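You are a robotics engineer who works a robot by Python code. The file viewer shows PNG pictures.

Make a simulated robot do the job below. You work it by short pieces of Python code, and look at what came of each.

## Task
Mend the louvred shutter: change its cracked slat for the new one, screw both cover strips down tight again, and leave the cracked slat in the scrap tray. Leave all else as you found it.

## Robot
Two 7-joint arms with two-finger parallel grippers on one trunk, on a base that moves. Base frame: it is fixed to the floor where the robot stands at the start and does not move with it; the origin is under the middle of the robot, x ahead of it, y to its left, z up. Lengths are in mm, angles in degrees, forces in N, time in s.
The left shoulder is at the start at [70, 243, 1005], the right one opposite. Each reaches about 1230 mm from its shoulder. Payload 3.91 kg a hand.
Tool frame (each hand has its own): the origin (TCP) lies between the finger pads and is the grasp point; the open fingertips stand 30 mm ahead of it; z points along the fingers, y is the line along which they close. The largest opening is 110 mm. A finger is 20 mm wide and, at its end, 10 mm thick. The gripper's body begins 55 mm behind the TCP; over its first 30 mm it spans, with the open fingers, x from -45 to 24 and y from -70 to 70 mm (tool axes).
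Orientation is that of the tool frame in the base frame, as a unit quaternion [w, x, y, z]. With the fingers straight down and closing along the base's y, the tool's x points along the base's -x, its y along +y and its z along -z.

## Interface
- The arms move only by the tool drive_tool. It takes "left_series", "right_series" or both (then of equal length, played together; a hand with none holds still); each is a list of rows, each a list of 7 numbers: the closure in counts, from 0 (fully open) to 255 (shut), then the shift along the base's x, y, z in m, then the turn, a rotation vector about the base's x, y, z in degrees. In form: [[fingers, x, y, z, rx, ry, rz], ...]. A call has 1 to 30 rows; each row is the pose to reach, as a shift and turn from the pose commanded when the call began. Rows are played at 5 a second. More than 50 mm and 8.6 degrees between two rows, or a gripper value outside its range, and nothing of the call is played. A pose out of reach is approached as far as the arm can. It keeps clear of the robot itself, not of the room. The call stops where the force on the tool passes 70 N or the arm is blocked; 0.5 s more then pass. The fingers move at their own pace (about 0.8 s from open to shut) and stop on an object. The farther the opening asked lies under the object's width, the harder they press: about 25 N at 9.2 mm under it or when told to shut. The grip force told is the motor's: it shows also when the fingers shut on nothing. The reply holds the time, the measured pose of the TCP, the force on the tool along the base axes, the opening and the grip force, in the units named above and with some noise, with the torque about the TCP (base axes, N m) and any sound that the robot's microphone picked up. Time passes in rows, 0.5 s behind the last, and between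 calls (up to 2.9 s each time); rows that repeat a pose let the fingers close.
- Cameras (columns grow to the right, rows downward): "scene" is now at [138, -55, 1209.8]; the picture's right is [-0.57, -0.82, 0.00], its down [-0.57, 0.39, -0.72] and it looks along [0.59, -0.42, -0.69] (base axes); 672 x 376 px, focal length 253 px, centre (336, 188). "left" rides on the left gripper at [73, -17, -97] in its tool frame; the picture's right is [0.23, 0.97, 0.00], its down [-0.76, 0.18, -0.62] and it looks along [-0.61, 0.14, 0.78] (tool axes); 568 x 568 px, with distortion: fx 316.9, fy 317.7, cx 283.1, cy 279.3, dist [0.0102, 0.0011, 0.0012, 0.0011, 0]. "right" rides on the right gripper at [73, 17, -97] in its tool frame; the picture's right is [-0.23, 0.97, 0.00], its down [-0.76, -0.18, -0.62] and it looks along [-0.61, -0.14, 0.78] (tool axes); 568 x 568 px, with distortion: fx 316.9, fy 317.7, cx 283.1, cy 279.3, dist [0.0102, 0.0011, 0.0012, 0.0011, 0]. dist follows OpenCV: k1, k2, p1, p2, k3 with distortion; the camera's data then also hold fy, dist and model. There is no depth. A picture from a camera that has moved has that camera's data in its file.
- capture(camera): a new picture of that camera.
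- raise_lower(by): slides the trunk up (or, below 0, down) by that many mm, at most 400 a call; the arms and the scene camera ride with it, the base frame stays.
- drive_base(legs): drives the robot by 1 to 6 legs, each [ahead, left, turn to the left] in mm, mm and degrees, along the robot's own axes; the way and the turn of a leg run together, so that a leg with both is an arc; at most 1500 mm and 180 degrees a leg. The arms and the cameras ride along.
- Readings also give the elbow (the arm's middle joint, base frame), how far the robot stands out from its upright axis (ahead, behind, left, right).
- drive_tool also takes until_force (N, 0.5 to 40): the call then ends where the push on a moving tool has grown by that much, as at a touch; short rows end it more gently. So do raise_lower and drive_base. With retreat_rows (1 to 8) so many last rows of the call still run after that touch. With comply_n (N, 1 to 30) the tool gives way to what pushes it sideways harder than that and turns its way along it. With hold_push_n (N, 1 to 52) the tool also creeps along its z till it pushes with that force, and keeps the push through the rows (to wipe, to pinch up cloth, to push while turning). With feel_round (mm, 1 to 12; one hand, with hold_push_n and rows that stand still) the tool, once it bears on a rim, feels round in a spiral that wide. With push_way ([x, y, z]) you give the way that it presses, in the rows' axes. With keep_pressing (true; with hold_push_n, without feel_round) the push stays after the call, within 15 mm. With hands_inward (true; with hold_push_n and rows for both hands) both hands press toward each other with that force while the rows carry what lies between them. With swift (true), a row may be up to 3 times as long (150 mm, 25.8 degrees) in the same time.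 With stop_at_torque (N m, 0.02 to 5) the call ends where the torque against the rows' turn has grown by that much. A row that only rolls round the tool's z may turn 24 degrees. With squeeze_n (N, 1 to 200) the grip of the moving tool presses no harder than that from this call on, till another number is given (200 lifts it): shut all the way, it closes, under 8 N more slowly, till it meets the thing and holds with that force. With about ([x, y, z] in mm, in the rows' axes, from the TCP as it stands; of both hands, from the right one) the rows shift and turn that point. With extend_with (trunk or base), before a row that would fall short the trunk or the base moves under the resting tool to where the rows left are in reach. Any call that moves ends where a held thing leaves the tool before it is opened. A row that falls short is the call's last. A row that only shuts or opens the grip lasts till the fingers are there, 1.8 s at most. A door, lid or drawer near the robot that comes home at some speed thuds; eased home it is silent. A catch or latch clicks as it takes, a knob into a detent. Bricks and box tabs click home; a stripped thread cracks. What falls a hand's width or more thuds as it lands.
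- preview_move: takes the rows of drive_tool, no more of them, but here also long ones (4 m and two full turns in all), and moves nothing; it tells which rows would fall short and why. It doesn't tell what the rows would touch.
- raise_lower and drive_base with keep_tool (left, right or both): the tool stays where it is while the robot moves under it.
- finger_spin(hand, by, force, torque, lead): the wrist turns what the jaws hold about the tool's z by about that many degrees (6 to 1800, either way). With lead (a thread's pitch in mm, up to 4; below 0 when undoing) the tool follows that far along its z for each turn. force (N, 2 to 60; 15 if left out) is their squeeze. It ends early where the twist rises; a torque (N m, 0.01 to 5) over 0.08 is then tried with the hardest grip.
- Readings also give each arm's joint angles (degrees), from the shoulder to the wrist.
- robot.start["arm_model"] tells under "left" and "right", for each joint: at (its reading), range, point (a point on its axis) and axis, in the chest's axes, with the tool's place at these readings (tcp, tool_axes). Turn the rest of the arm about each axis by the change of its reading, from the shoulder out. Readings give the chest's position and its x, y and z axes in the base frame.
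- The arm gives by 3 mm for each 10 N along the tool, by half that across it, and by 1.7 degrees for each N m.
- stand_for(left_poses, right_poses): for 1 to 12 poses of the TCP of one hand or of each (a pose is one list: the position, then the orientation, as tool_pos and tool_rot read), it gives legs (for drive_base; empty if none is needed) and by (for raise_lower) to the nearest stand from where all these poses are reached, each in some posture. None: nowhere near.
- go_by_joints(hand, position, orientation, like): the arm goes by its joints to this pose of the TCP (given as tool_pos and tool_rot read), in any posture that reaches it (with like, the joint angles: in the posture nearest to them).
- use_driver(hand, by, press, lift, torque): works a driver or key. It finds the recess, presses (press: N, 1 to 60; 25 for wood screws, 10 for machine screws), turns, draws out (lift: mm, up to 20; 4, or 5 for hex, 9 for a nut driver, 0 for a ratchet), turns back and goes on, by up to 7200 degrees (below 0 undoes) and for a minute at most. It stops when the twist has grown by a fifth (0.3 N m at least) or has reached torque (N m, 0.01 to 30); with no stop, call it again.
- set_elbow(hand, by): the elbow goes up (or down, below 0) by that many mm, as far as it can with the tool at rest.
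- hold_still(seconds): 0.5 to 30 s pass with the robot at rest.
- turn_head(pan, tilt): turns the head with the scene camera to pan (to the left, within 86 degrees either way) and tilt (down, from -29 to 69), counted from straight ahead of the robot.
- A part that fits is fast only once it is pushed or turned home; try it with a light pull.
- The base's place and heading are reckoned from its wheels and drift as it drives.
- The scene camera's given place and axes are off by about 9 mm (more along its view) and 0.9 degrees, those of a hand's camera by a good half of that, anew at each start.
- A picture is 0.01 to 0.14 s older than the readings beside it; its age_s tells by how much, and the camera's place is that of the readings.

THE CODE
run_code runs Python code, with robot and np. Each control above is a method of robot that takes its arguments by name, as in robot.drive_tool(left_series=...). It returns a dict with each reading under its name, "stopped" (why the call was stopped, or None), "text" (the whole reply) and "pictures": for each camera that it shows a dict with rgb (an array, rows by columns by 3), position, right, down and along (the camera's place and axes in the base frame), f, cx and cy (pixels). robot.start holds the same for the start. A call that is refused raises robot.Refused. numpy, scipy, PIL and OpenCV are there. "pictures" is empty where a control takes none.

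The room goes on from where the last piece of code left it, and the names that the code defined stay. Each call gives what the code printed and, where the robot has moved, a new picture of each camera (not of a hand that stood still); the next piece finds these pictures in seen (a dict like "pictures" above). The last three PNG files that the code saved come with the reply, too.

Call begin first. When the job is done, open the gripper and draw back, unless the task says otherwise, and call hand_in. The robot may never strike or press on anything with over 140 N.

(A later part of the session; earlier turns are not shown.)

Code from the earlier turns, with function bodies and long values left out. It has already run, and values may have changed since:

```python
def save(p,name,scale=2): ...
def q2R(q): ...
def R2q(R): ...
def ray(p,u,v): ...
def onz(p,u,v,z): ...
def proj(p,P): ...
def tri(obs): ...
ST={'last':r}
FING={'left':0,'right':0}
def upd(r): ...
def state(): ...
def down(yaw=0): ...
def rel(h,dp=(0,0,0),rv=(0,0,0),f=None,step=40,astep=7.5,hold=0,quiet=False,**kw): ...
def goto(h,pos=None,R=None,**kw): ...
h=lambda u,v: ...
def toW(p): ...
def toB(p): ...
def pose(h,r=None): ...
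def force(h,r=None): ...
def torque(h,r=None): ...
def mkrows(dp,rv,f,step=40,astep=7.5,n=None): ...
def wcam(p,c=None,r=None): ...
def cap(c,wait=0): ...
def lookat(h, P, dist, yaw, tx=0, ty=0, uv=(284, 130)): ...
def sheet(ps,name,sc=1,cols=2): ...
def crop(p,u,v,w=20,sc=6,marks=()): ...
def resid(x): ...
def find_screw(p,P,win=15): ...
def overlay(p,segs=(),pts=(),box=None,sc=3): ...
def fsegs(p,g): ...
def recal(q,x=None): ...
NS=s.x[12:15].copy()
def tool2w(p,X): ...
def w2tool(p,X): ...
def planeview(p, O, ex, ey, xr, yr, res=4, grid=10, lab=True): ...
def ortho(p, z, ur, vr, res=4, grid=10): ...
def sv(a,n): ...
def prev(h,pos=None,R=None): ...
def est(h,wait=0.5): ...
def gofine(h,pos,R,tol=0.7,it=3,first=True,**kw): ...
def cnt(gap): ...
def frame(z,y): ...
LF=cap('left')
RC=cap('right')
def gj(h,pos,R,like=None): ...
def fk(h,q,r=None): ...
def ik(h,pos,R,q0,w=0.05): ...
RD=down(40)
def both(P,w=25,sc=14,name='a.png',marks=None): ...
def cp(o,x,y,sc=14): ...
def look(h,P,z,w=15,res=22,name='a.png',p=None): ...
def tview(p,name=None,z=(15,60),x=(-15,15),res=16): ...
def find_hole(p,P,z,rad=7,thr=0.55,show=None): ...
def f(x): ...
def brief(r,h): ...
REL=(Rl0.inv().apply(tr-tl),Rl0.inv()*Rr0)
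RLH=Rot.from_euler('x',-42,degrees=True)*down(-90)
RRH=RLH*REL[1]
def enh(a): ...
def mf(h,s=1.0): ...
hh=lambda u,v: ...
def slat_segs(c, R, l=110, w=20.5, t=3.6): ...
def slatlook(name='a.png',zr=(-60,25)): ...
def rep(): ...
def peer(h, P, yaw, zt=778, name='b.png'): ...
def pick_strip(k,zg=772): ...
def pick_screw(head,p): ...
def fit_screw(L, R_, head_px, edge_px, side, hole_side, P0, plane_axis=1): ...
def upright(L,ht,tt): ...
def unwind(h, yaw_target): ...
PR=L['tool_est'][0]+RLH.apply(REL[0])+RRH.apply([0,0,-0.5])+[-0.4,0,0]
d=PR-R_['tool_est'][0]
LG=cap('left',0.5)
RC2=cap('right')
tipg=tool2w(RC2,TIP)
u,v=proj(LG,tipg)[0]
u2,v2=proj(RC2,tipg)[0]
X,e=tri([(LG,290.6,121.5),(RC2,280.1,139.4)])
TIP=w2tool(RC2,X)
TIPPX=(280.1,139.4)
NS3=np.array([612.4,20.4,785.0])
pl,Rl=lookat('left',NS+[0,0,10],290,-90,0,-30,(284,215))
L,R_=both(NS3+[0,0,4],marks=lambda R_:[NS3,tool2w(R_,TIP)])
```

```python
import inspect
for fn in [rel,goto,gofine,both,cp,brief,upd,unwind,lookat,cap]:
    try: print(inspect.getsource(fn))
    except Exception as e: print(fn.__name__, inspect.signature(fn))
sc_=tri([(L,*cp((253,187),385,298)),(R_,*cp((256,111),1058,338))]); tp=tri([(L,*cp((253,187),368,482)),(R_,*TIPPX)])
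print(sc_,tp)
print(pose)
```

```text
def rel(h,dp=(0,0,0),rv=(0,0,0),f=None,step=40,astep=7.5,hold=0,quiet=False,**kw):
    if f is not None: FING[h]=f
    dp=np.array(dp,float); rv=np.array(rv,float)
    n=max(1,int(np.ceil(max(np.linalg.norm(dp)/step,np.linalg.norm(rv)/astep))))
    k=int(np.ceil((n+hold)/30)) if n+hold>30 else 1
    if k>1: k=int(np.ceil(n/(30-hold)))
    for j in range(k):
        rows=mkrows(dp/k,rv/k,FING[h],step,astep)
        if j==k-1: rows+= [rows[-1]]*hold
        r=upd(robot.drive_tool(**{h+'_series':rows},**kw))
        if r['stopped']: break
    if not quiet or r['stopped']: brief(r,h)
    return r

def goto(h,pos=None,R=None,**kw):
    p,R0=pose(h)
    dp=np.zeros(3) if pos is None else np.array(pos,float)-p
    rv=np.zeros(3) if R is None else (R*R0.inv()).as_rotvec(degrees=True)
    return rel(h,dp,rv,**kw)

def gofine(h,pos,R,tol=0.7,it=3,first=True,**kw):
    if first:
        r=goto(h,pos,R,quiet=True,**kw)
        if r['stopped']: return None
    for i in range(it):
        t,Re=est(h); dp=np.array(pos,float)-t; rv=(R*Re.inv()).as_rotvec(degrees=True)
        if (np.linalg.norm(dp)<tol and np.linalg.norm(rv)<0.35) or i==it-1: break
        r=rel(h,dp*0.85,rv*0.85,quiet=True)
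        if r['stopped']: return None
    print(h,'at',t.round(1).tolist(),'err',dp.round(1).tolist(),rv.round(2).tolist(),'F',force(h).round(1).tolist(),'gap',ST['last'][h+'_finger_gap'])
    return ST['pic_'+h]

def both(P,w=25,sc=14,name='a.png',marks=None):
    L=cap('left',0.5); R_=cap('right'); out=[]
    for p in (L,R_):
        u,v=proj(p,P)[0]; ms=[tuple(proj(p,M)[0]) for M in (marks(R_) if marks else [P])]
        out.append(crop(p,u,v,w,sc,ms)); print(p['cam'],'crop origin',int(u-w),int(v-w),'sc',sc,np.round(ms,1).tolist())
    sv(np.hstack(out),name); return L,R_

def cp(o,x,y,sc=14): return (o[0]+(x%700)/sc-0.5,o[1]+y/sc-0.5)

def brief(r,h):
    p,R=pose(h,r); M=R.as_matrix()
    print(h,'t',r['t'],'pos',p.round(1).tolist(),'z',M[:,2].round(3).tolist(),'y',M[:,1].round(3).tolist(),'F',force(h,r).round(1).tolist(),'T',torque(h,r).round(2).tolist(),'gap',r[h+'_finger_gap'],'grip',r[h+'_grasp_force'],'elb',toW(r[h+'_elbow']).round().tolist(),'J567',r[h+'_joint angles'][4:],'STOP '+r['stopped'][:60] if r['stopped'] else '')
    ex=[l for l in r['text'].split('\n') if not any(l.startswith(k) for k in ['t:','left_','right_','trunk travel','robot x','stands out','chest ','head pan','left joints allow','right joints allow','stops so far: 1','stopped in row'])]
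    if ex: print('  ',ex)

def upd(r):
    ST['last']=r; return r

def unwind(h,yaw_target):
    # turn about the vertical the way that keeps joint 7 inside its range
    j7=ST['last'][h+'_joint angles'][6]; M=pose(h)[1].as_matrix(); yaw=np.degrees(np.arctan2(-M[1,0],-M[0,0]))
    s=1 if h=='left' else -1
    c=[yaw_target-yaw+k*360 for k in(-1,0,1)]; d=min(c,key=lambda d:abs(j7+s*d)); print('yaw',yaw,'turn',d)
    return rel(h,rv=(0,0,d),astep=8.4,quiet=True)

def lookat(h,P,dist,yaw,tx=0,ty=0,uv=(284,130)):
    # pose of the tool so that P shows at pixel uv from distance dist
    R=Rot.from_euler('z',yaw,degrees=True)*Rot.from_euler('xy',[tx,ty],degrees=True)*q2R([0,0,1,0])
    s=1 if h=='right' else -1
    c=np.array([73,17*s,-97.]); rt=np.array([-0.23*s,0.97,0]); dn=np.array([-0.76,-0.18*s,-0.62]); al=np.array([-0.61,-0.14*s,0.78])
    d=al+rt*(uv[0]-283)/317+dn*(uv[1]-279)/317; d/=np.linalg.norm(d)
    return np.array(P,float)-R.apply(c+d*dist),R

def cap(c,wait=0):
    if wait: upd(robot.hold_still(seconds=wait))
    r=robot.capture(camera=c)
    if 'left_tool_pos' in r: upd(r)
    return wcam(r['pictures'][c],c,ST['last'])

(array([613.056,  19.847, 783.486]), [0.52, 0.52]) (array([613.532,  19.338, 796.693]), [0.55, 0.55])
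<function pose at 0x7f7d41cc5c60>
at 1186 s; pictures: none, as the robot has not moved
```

```python
rel('right',(-0.4,0.4,-5.5))
L,R_=both(np.array([613,20,788.]))
r=upd(robot.use_driver(hand='right',by=1440,press=20,lift=4)); brief(r,'right'); print(r['text'])
```

```text
right t 1186.1 pos [611.5, 19.9, 954.2] z [0.003, -0.005, -1.0] y [-0.646, 0.764, -0.006] F [0.2, 0.3, -0.8] T [-0.02, 0.02, -0.01] gap 28.7 grip 24.5 elb [558.0, -469.0, 1250.0] J567 [94.3, -78.4, 49.3] 
left crop origin 254 187 sc 14 [[279.3, 212.1]]
right crop origin 255 114 sc 14 [[280.9, 139.1]]
right t 1249.1 pos [611.8, 18.3, 945.6] z [-0.007, -0.005, -1.0] y [-0.03, -1.0, 0.006] F [-1.4, -0.3, 2.6] T [0.01, 0.06, 0.01] gap 28.7 grip 24.7 elb [557.0, -478.0, 1088.0] J567 [84.2, -96.9, -89.5] STOP the bit has found no recess
   ['turned: 231.0', 'stopped: the bit has found no recess']
t: 1249.1
left_tool_pos: [617.1, 78.7, 897.1]
left_tool_rot: [0.147, 0.797, 0.546, -0.215]
left_wrist_force: [0.6, 0.8, -0.1]
left_mean force: [-0.02, -0.01, 0.02]
left_torque: [0.01, 0.04, -0.01]
left_finger_gap: 110.1
left_grasp_force: 0.0
left_joint angles: [53.9, 55.5, -59.9, 127.7, 86.2, -73.6, -25.7]
left_elbow: [571.3, 656.4, 983.4]
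right_tool_pos: [579.4, -48.2, 945.6]
right_tool_rot: [0.002, 0.98, -0.198, -0.004]
right_wrist_force: [-1.4, 0.2, 2.6]
right_mean force: [0.1, -0.14, 1.43]
right_torque: [0.03, 0.05, 0.01]
right_finger_gap: 28.7
right_grasp_force: 24.7
right_joint angles: [80.4, 30.2, -82.1, 119.6, 84.2, -96.9, -89.5]
right_elbow: [349.8, -491.7, 1087.7]
trunk travel left (down, up): [-609.0, 331.0]
robot x, y, heading: [2.2, 154.7, -20.8]
stands out: [710.0, 270.0, 762.0, 560.0]
chest position: [16.9, 154.4, 1162.7]
chest axes: [[0.9345, -0.3559, -0.009], [0.3559, 0.9345, -0.0018], [0.009, -0.0016, 1.0]]
head pan, tilt: [0.0, 42.0]
stops so far: 1
turned: 231.0
stopped: the bit has found no recess
at 1249 s; pictures: scene, right, a.png
```

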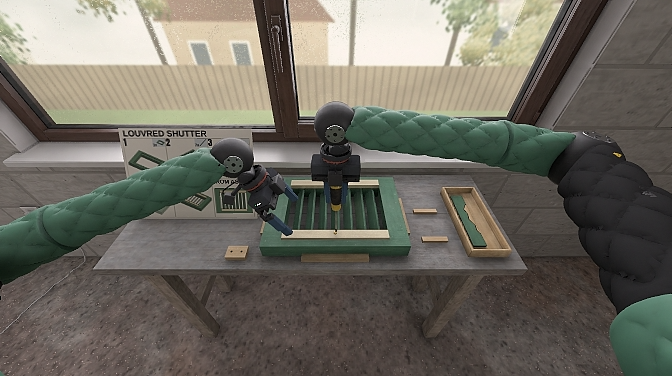

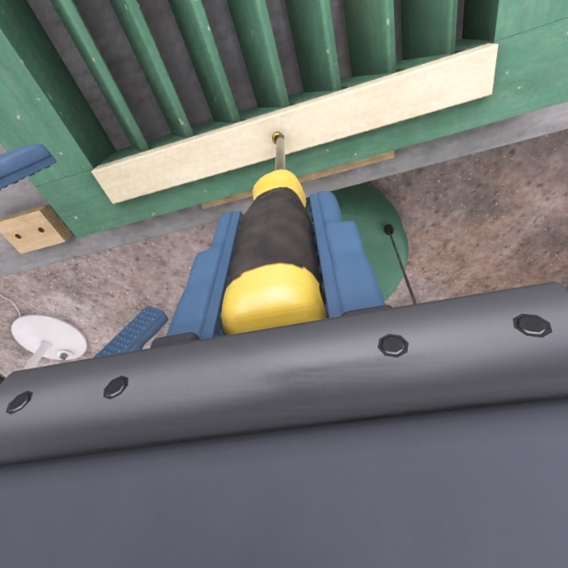

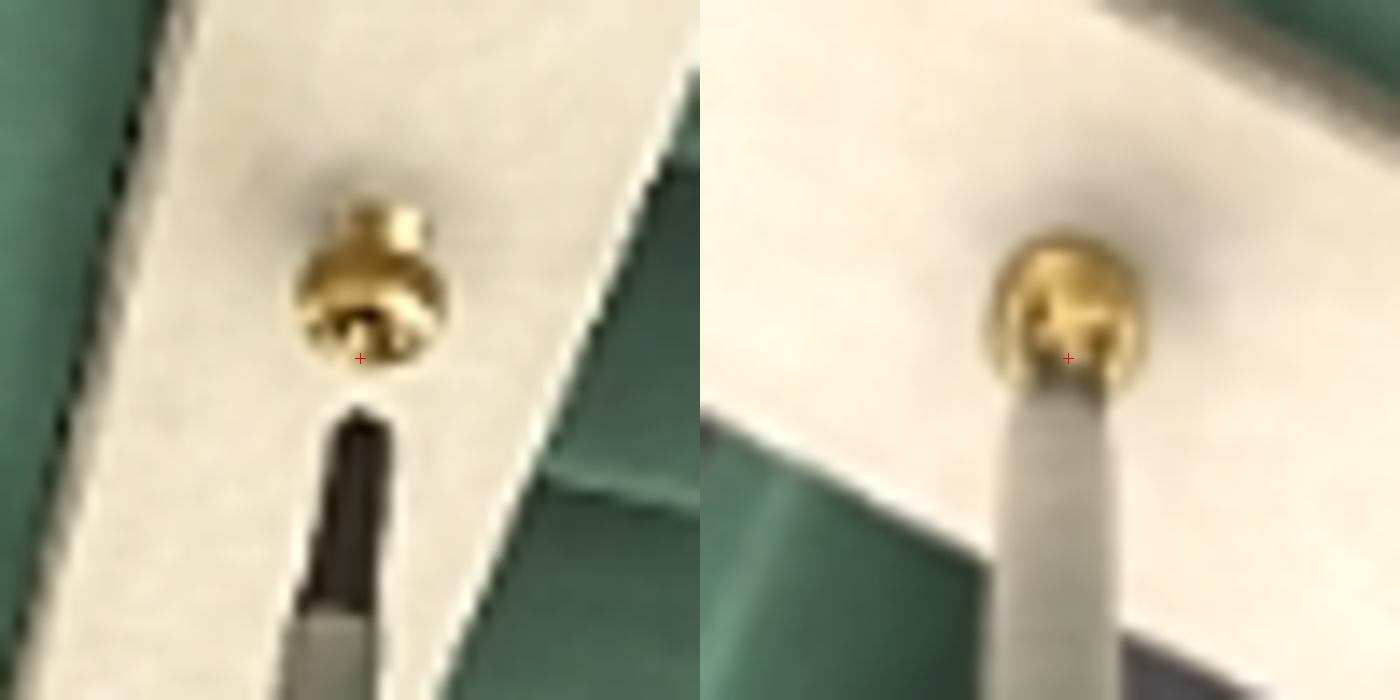

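```python
L,R_=both(np.array([613,20,785.]))
print(R_['tool_est'][0], R_['tool_est'][1].as_matrix().round(3))
```

```text
left crop origin 254 184 sc 14 [[279.6, 209.2]]
right crop origin 251 112 sc 14 [[276.5, 137.9]]
[612.113  18.09  946.278] [[ 1.    -0.031 -0.005]
 [-0.031 -1.    -0.006]
 [-0.005  0.006 -1.   ]]
at 1250 s; pictures: scene, a.png
```

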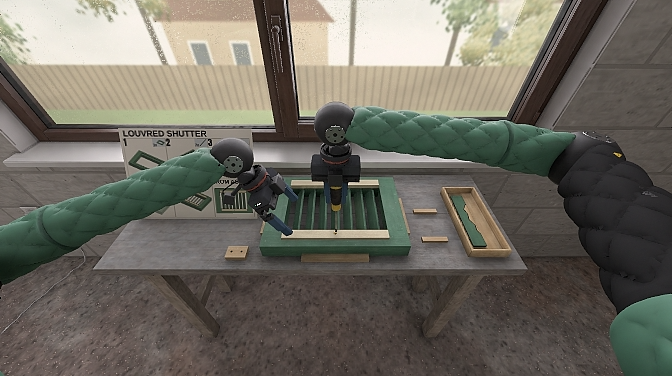

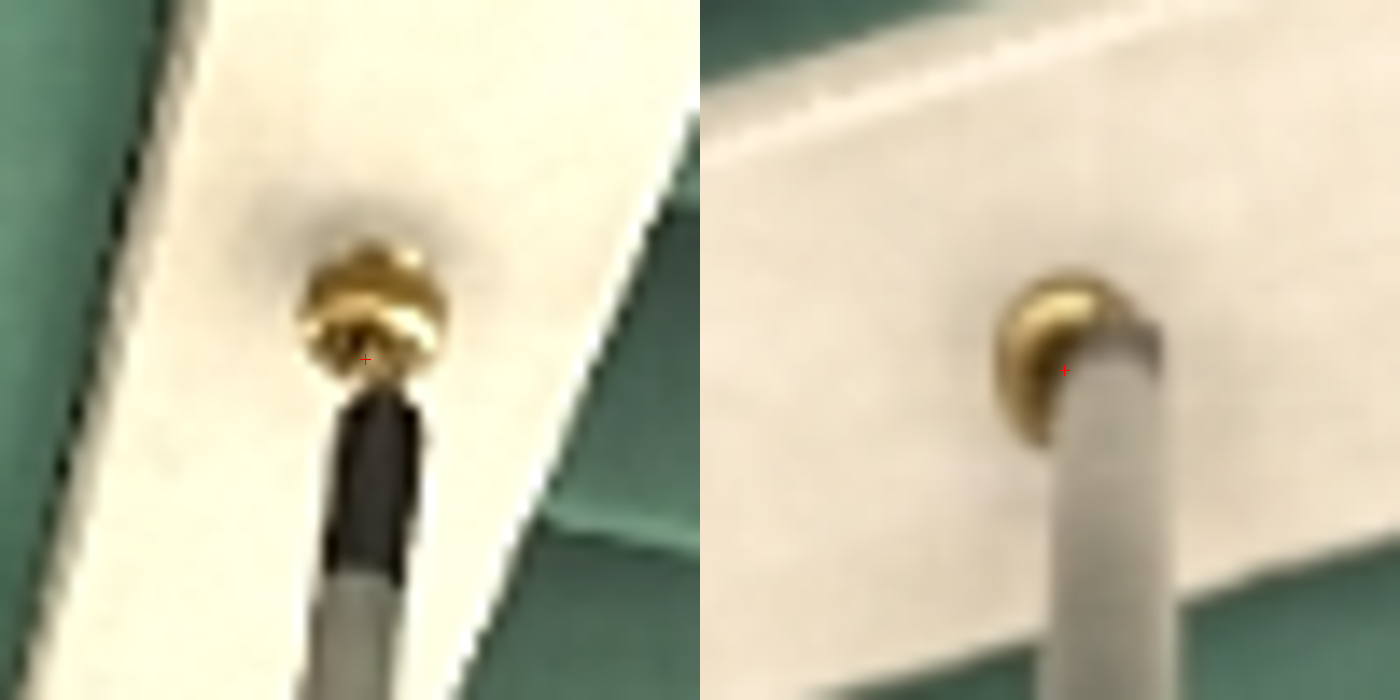

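```python
sc_=tri([(L,*cp((254,184),372,312)),(R_,*cp((251,112),1072,355))]); tp=tri([(L,*cp((254,184),385,385)),(R_,*cp((251,112),1118,322))])
print(sc_,tp)
t,Re=R_['tool_est']; print(Re.inv().apply(tp[0]-t))
rel('right',(0,0,8))
L,R_=both(np.array([613,20,788.]))
sv(R_['rgb'],'b.png'); sv(L['rgb'],'c.png')
```

```text
(array([612.875,  19.702, 781.276]), [0.15, 0.15]) (array([614.65 ,  16.58 , 784.347]), [0.18, 0.18])
[  3.393   0.415 161.921]
right t 1250.2 pos [612.4, 18.1, 954.6] z [-0.007, -0.007, -1.0] y [-0.032, -0.999, 0.007] F [0.3, 0.3, -0.5] T [0.0, 0.0, 0.01] gap 28.7 grip 25.1 elb [555.0, -477.0, 1093.0] J567 [84.8, -97.4, -89.3] 
left crop origin 254 187 sc 14 [[279.2, 212.0]]
right crop origin 252 112 sc 14 [[277.2, 137.4]]
at 1251 s; pictures: scene, right, a.png, b.png, c.png
```

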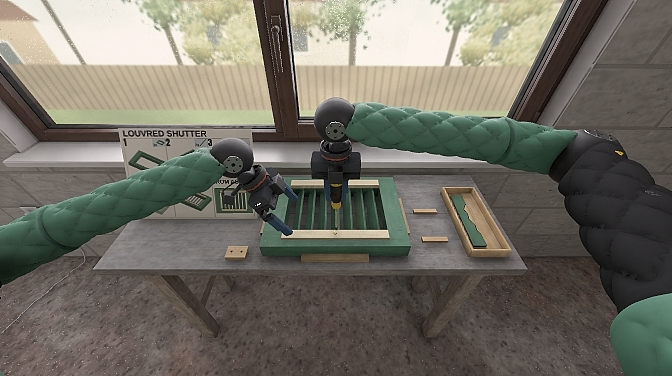

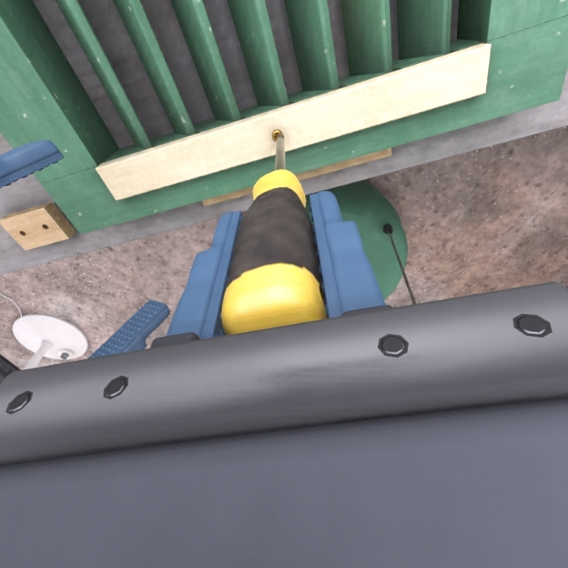

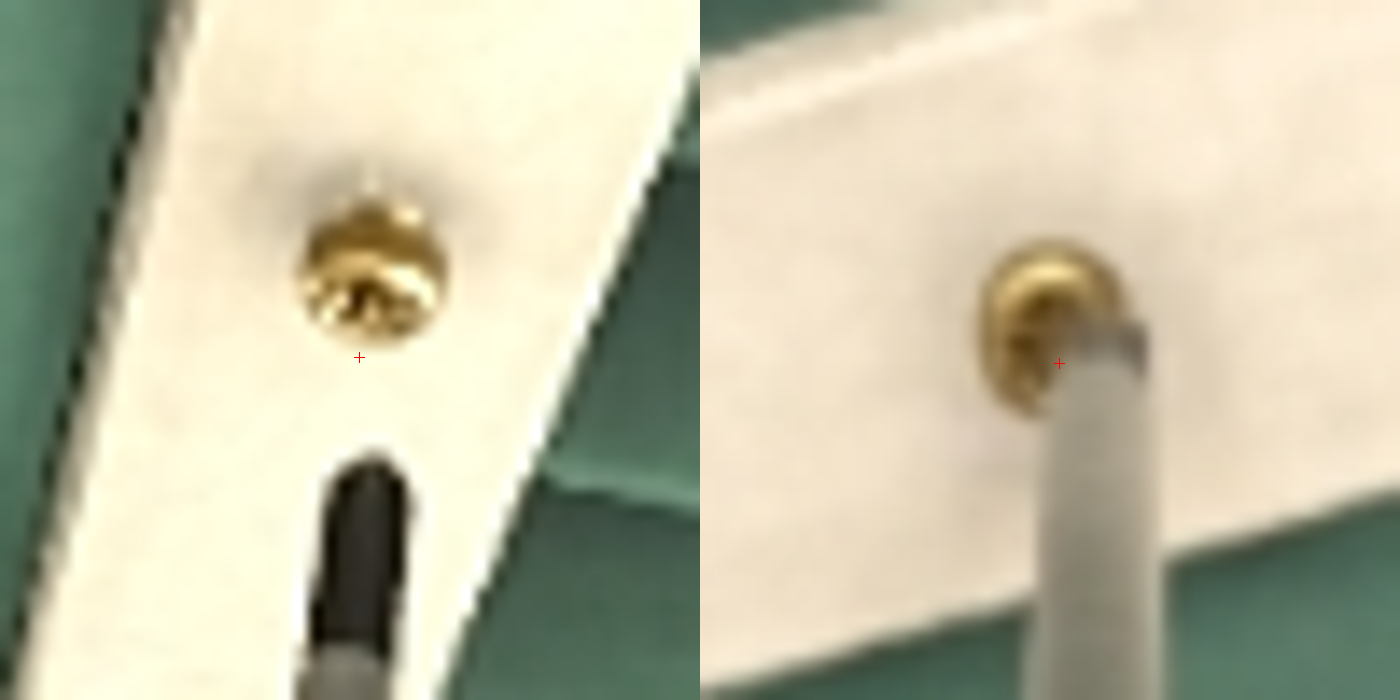

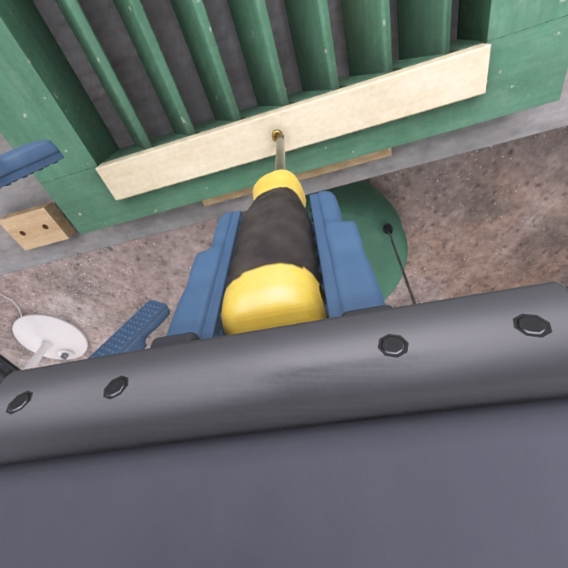

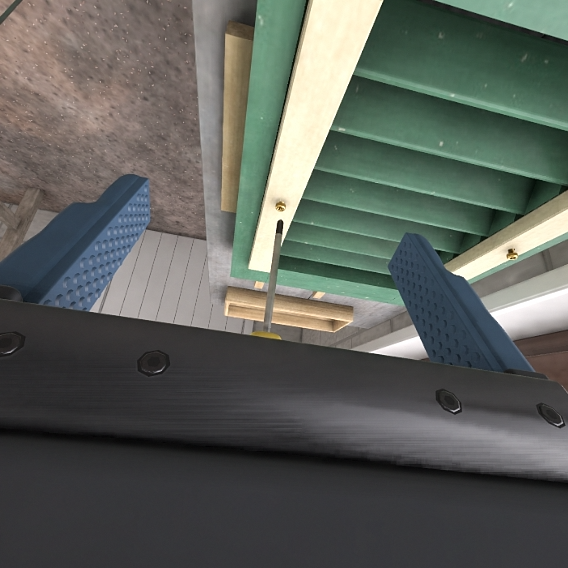

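```python
TIP=np.array([3.4,0.4,161.9]); TIPPX=(280.3,134.5)
rel('right',(0,0,10),quiet=True)
goto('right',None,down(110),quiet=True); goto('right',None,down(40))
HD=np.array([612.9,19.7,781.3])
gofine('right',HD+[0,0,11]-RD.apply(TIP),RD)
L,R_=both(HD+[0,0,4],marks=lambda R_:[HD,tool2w(R_,TIP)])
```

```text
right t 1256.2 pos [612.2, 18.4, 964.4] z [0.006, -0.003, -1.0] y [-0.642, 0.766, -0.007] F [-0.9, -1.0, -0.3] T [0.02, 0.02, 0.02] gap 28.7 grip 24.6 elb [557.0, -473.0, 1070.0] J567 [83.1, -101.1, 49.0] 
right at [615.8, 21.6, 954.3] err [-0.0, -0.1, -0.1] [0.11, -0.17, 0.13] F [-1.4, 0.6, -1.9] gap 28.7
left crop origin 254 184 sc 14 [[279.9, 205.9], [278.0, 216.5]]
right crop origin 255 107 sc 14 [[280.3, 131.3], [280.2, 134.3]]
at 1259 s; pictures: scene, right, a.png
```

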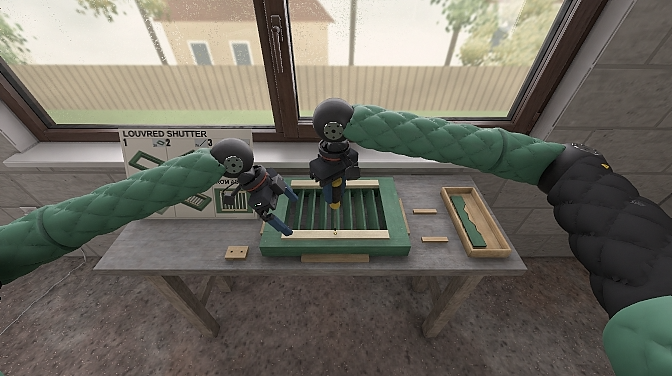

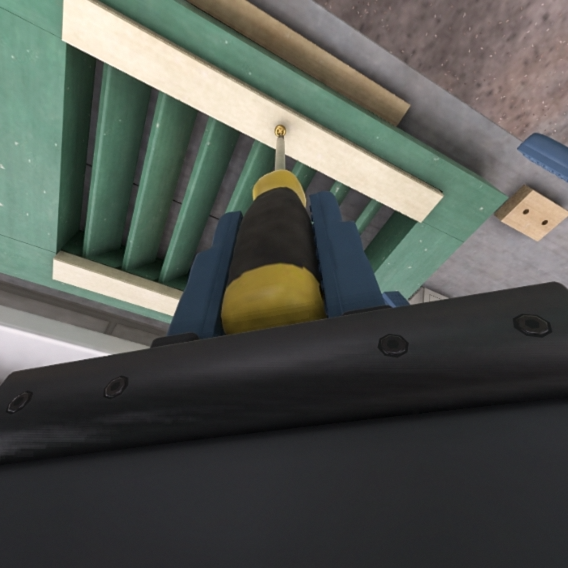

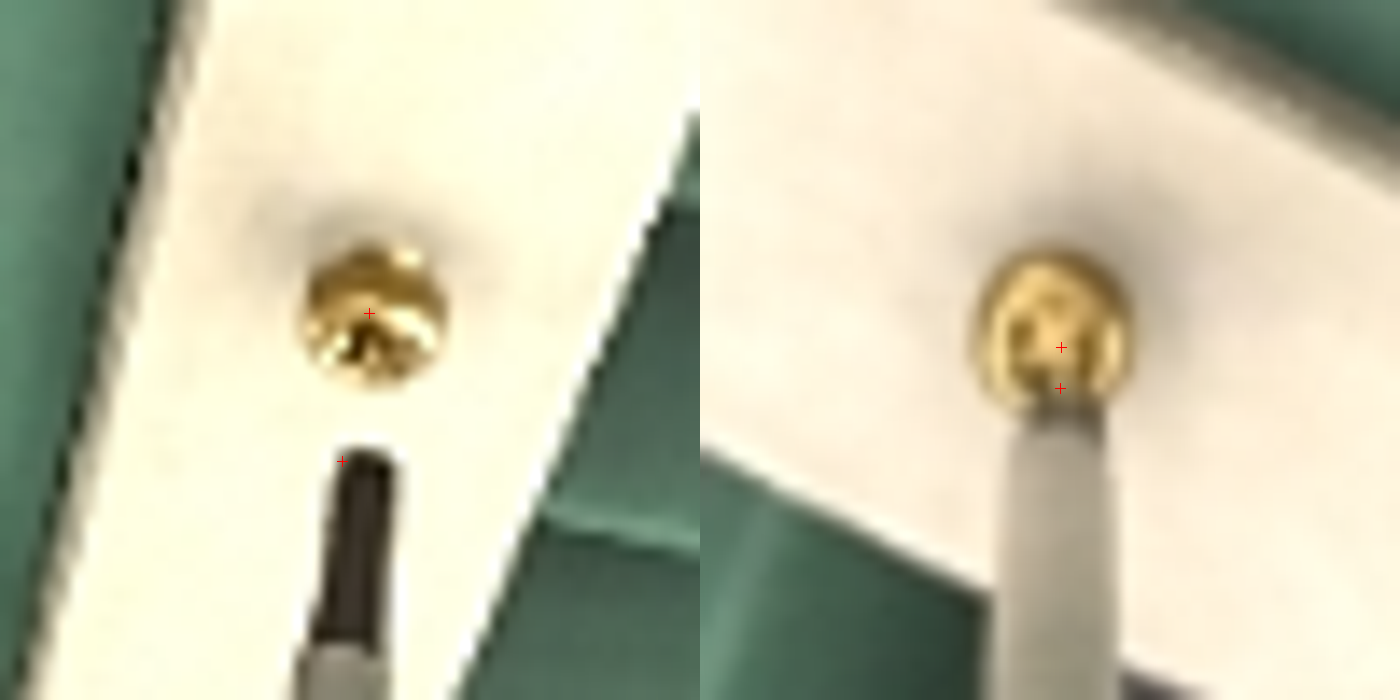

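```python
sc_=tri([(L,*cp((254,184),372,312)),(R_,*cp((255,107),1053,340))]); tp=tri([(L,*cp((254,184),369,450)),(R_,*cp((255,107),1062,392))])
print(sc_,tp)
d=sc_[0]-tp[0]; print(d)
rel('right',(d[0],d[1],-2))
L,R_=both(HD+[0,0,4],marks=lambda R_:[HD,tool2w(R_,TIP)])
```

```text
(array([612.98 ,  19.161, 780.769]), [0.11, 0.11]) (array([613.397,  19.749, 791.176]), [0.58, 0.58])
[ -0.417  -0.588 -10.407]
right t 1259.5 pos [614.9, 22.1, 951.6] z [-0.003, -0.002, -1.0] y [-0.641, 0.768, 0.001] F [-0.6, -0.0, -1.0] T [-0.01, 0.02, 0.02] gap 28.7 grip 25.2 elb [553.0, -470.0, 1059.0] J567 [82.3, -100.6, 48.3] 
left crop origin 254 184 sc 14 [[279.9, 205.9], [277.5, 213.4]]
right crop origin 254 109 sc 14 [[279.4, 133.0], [280.2, 134.3]]
at 1260 s; pictures: scene, a.png
```

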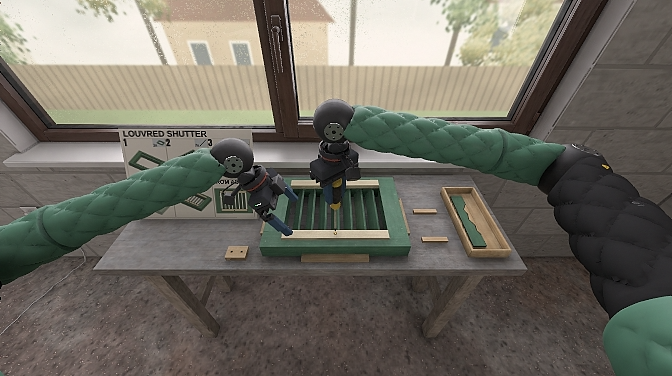

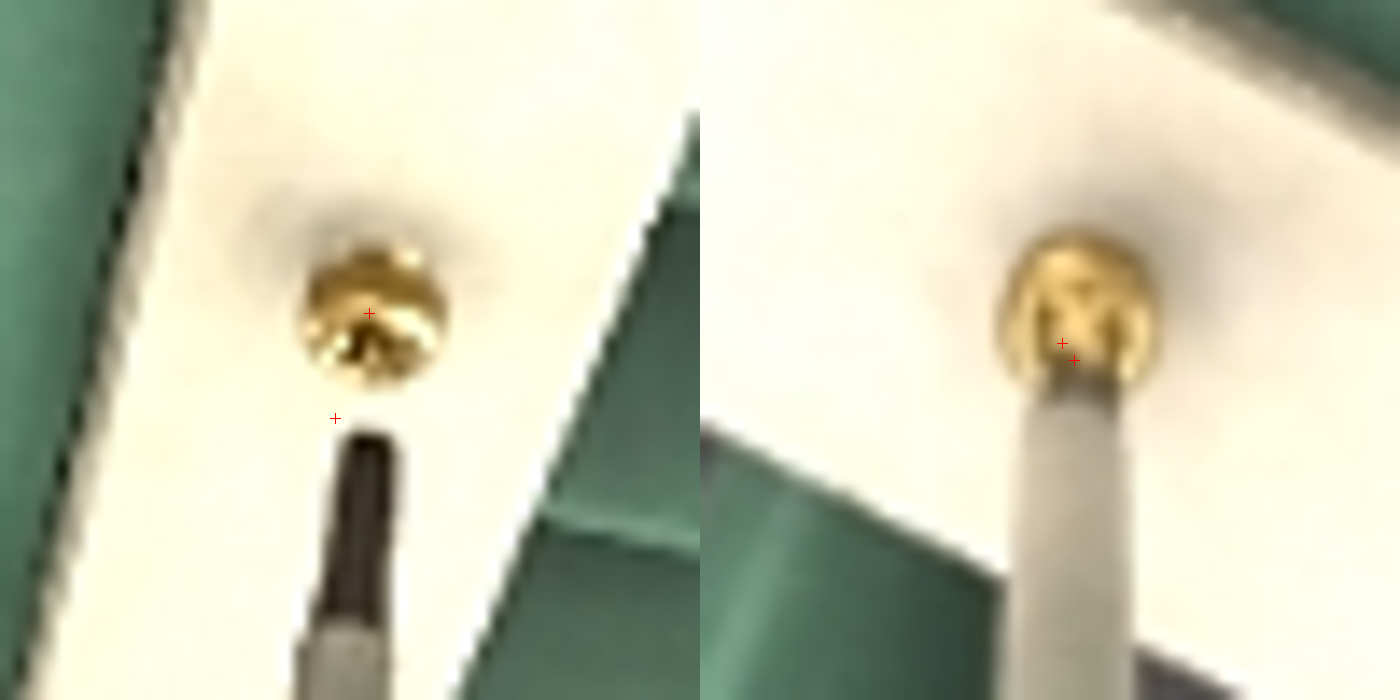

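```python
rel('right',(-0.5,0,0),quiet=True)
r=upd(robot.use_driver(hand='right',by=1440,press=25,lift=4)); brief(r,'right')
L,R_=both(HD+[0,0,4],marks=lambda R_:[HD,tool2w(R_,TIP)])
```

```text
right t 1323.3 pos [618.5, 23.0, 938.9] z [0.008, -0.004, -1.0] y [-0.428, -0.904, 0.001] F [-0.2, 1.4, -0.1] T [0.02, -0.02, 0.02] gap 28.7 grip 25.3 elb [554.0, -476.0, 1077.0] J567 [82.2, -97.4, -66.5] STOP the bit has found no recess
   ['turned: 0.0', 'stopped: the bit has found no recess']
left crop origin 254 184 sc 14 [[279.9, 205.8], [291.3, 204.0]]
right crop origin 263 122 sc 14 [[288.6, 146.1], [280.2, 134.3]]
at 1324 s; pictures: scene, right, a.png
```

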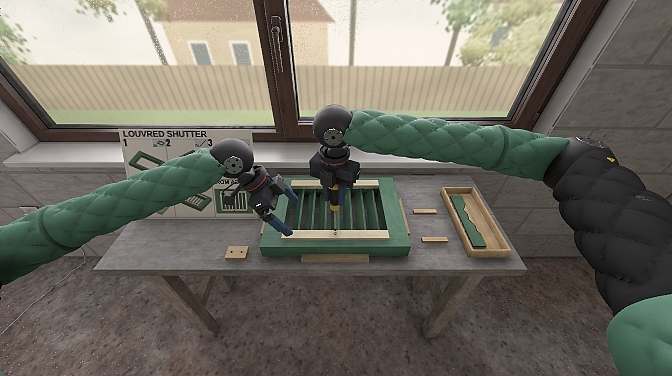

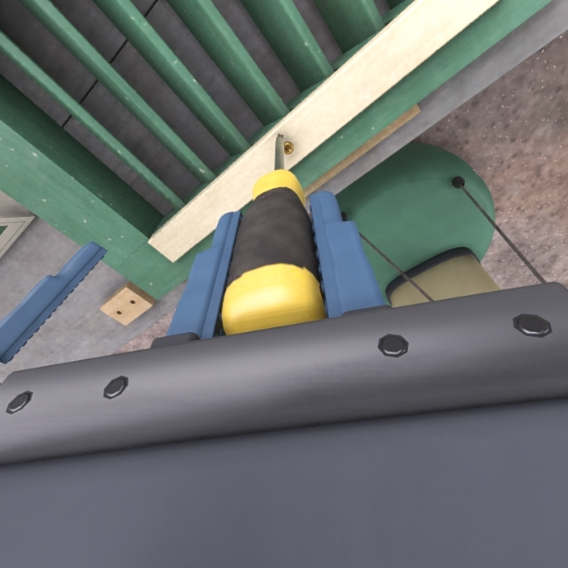

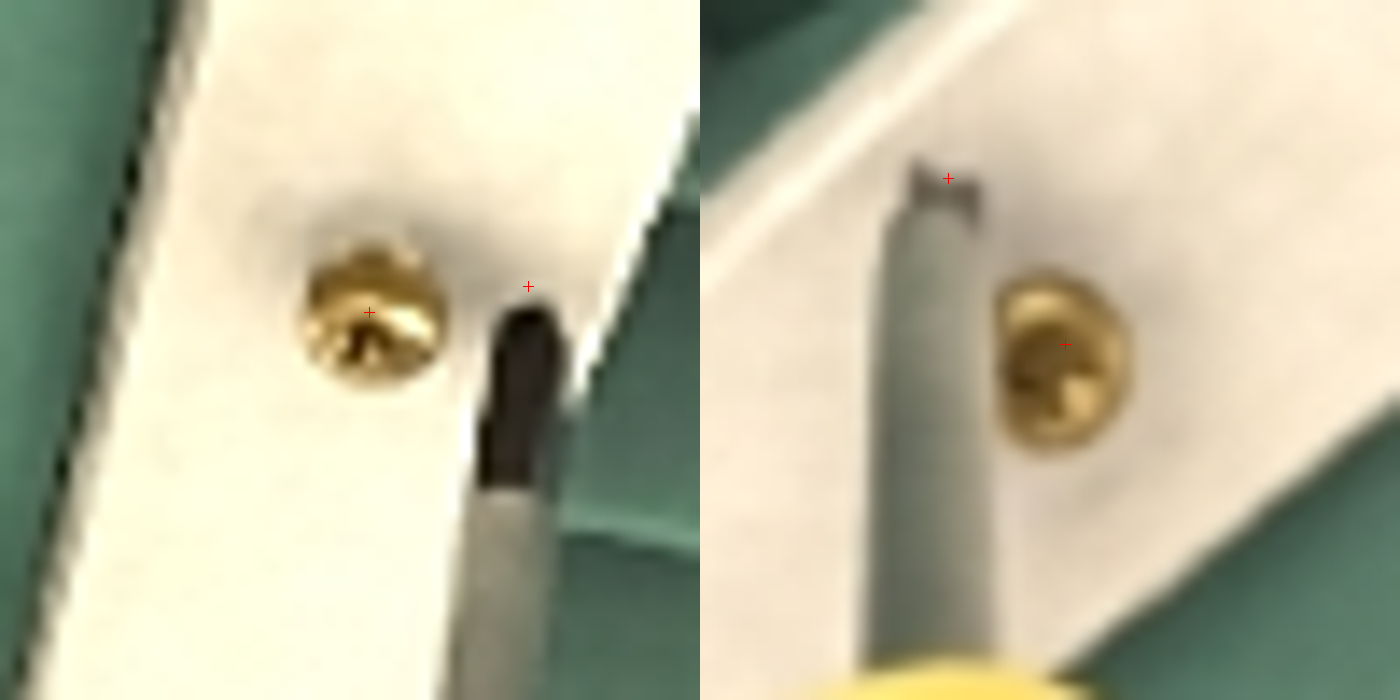

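```python
print([ (j['at'],j['range']) for j in robot.start['arm_model']['right']['joints']] if 'joints' in robot.start['arm_model']['right'] else robot.start['arm_model']['right'])
rel('right',(0,0,14))
goto('right',None,down(215))
R215=down(215)
gofine('right',HD+[0,0,10]-R215.apply(TIP),R215)
L,R_=both(HD+[0,0,4],marks=lambda R_:[HD,tool2w(R_,TIP)])
```

```text
{'at': [71.37, 56.76, -49.18, 96.56, 81.51, -115.36, 34.12], 'range': [[-66.0, 170.0], [-23.0, 147.0], [-147.0, 147.0], [2.0, 144.0], [-164.0, 164.0], [-115.0, 115.0], [-172.0, 172.0]], 'point': [[59.6, -154.2, 1.6], [59.6, -240.8, 1.8], [144.1, -376.6, -25.5], [371.3, -677.9, -73.5], [512.0, -625.8, -7.4], [763.0, -453.2, 142.4], [764.1, -453.4, 87.4]], 'axis': [[0.0, -1.0, 0.0016], [-0.3096, -0.0016, -0.9509], [0.5212, -0.8367, -0.1683], [-0.2855, -0.3568, 0.8895], [0.7395, 0.5083, 0.4413], [0.5608, -0.8278, 0.0138], [0.0198, -0.0033, -0.9998]], 'slides': [False, False, False, False, False, False, False], 'tcp': [766.8, -453.9, -47.5], 'tool_axes': [[-0.9998, 0.0, -0.0198], [0.0, 1.0, -0.0033], [0.0198, -0.0033, -0.9998]]}
right t 1324.4 pos [619.5, 23.8, 955.2] z [0.006, -0.002, -1.0] y [-0.425, -0.905, -0.001] F [-0.3, -0.3, -1.6] T [0.01, -0.02, -0.02] gap 28.7 grip 25.0 elb [555.0, -471.0, 1086.0] J567 [83.5, -98.2, -66.3] 
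right t 1326.6 pos [620.5, 23.1, 955.6] z [-0.002, -0.005, -1.0] y [0.572, -0.82, 0.003] F [-0.1, 0.3, -0.7] T [-0.01, -0.01, 0.0] gap 28.7 grip 24.9 elb [560.0, -474.0, 1099.0] J567 [84.1, -96.5, -126.6] 
right at [609.8, 17.7, 953.5] err [0.1, 0.3, -0.3] [-0.16, -0.09, 0.06] F [0.2, -0.2, -1.0] gap 28.7
left crop origin 254 184 sc 14 [[280.5, 205.5], [278.9, 215.3]]
right crop origin 255 106 sc 14 [[280.5, 130.5], [280.2, 134.3]]
at 1331 s; pictures: scene, right, a.png
```

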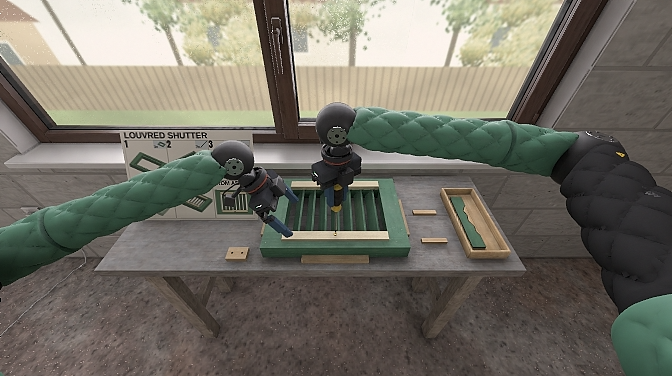

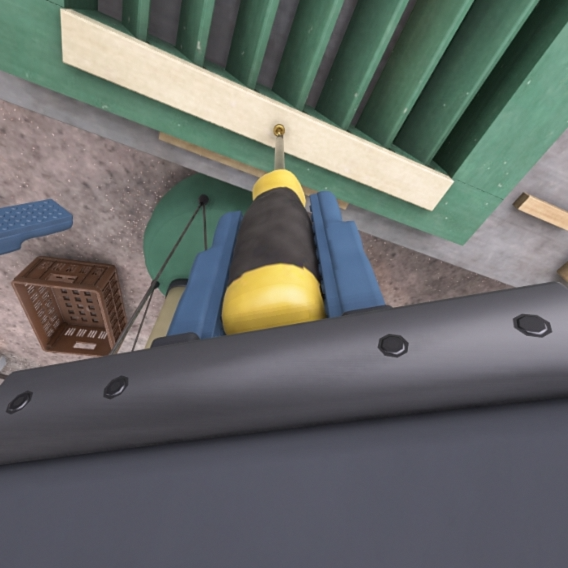

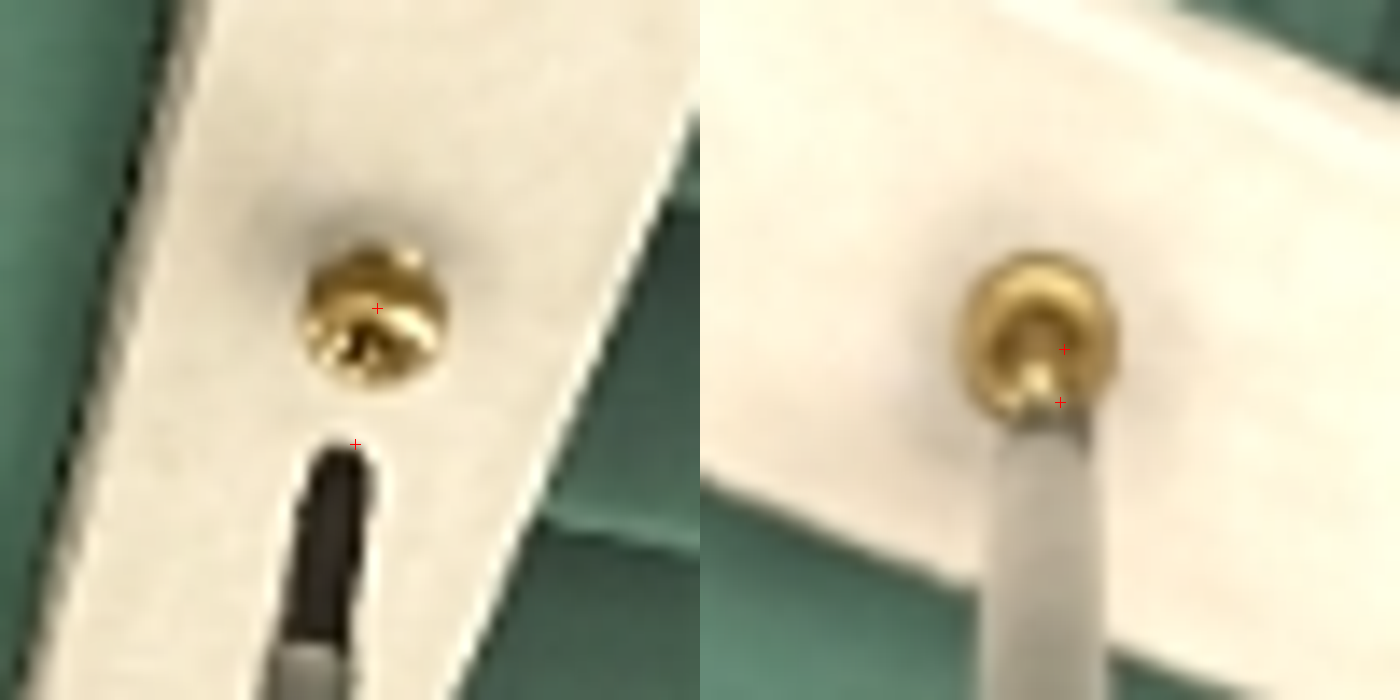

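```python
sc_=tri([(L,*cp((254,184),372,312)),(R_,*cp((255,106),1037,338))]); tp=tri([(L,*cp((254,184),343,447)),(R_,*cp((255,106),1052,403))])
print(sc_,tp)
d=sc_[0]-tp[0]; print(d)
rel('right',(d[0],d[1],-4))
L,R_=both(HD+[0,0,4],marks=lambda R_:[HD,tool2w(R_,TIP)])
```

```text
(array([612.793,  21.341, 782.603]), [0.42, 0.42]) (array([612.188,  20.105, 792.03 ]), [0.38, 0.38])
[ 0.605  1.236 -9.427]
right t 1331.1 pos [608.9, 18.7, 948.8] z [-0.004, 0.003, -1.0] y [0.572, -0.82, -0.004] F [-0.4, -0.4, -0.5] T [0.01, -0.03, 0.0] gap 28.7 grip 25.1 elb [554.0, -478.0, 1094.0] J567 [83.8, -96.1, -125.9] 
left crop origin 254 184 sc 14 [[280.5, 205.5], [279.3, 210.9]]
right crop origin 256 108 sc 14 [[281.2, 131.8], [280.2, 134.3]]
at 1332 s; pictures: scene, right, a.png
```

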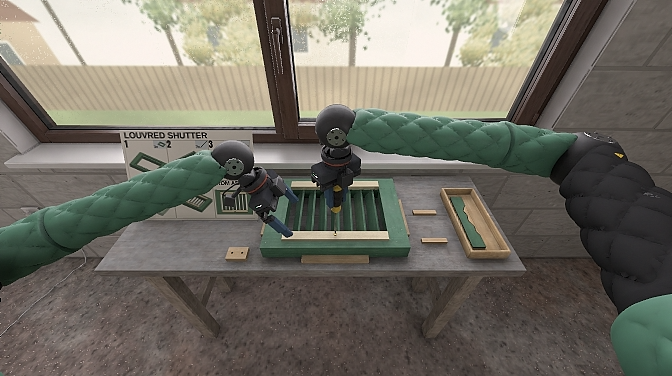

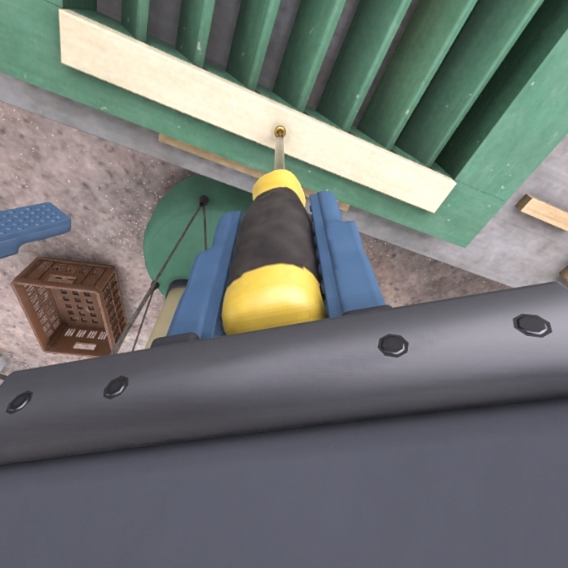

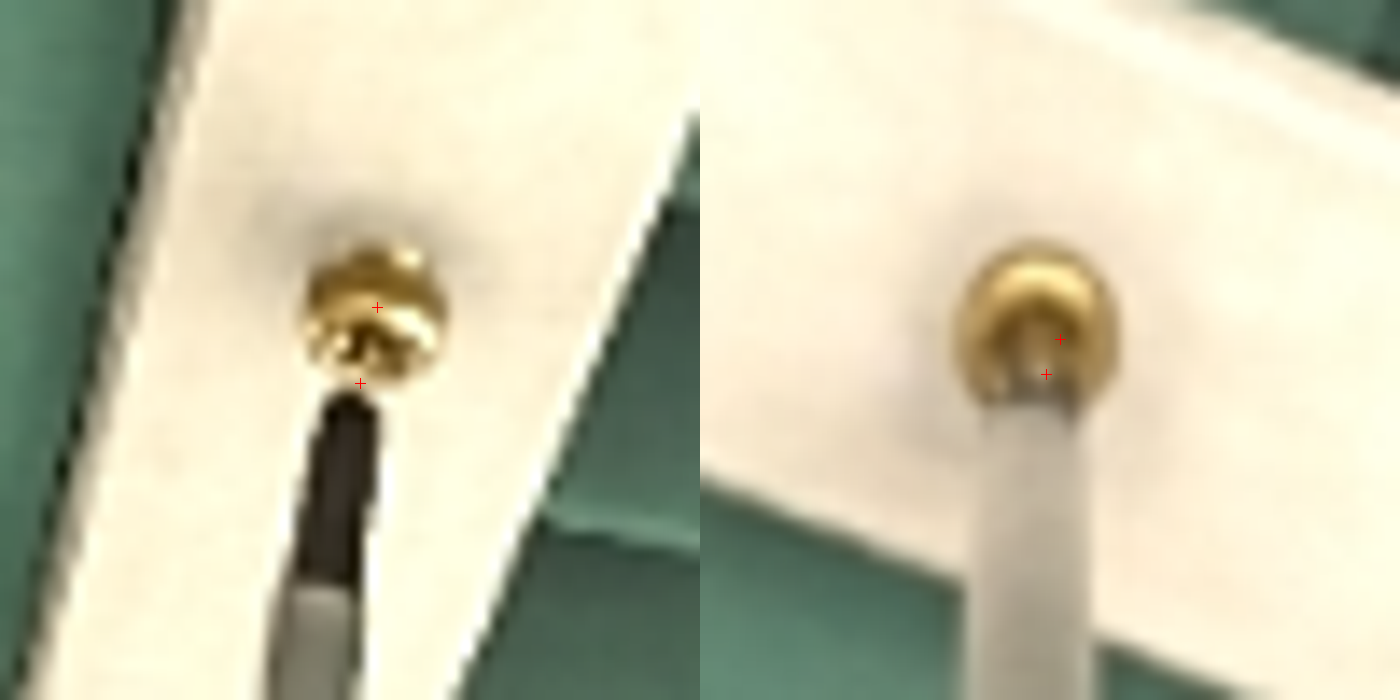

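```python
rel('right',(0.6,0.5,0),quiet=True)
print(mf('right'))
rel('right',(0,0,-9),step=1,until_force=4)
print(mf('right'), torque('right'))
L,R_=both(HD+[0,0,4],marks=lambda R_:[HD,tool2w(R_,TIP)]); print(R_['tool_est'][0],tool2w(R_,TIP))
```

```text
[-0.1    0.037 -0.87 ]
right t 1335.4 pos [610.3, 20.0, 945.0] z [-0.004, 0.003, -1.0] y [0.572, -0.82, -0.004] F [0.3, -0.4, -0.4] T [0.01, 0.0, 0.02] gap 28.7 grip 25.2 elb [557.0, -482.0, 1091.0] J567 [83.4, -96.0, -126.1] STOP stopped in row 8 (right hand): the force on the tool changed
[-0.347  0.038 -0.75 ] [0.009 0.004 0.   ]
left crop origin 254 184 sc 14 [[280.5, 205.5], [281.1, 206.3]]
right crop origin 257 111 sc 14 [[282.1, 135.1], [280.2, 134.3]]
[610.834  19.467 945.087] [613.369  21.455 783.183]
at 1337 s; pictures: scene, right, a.png
```

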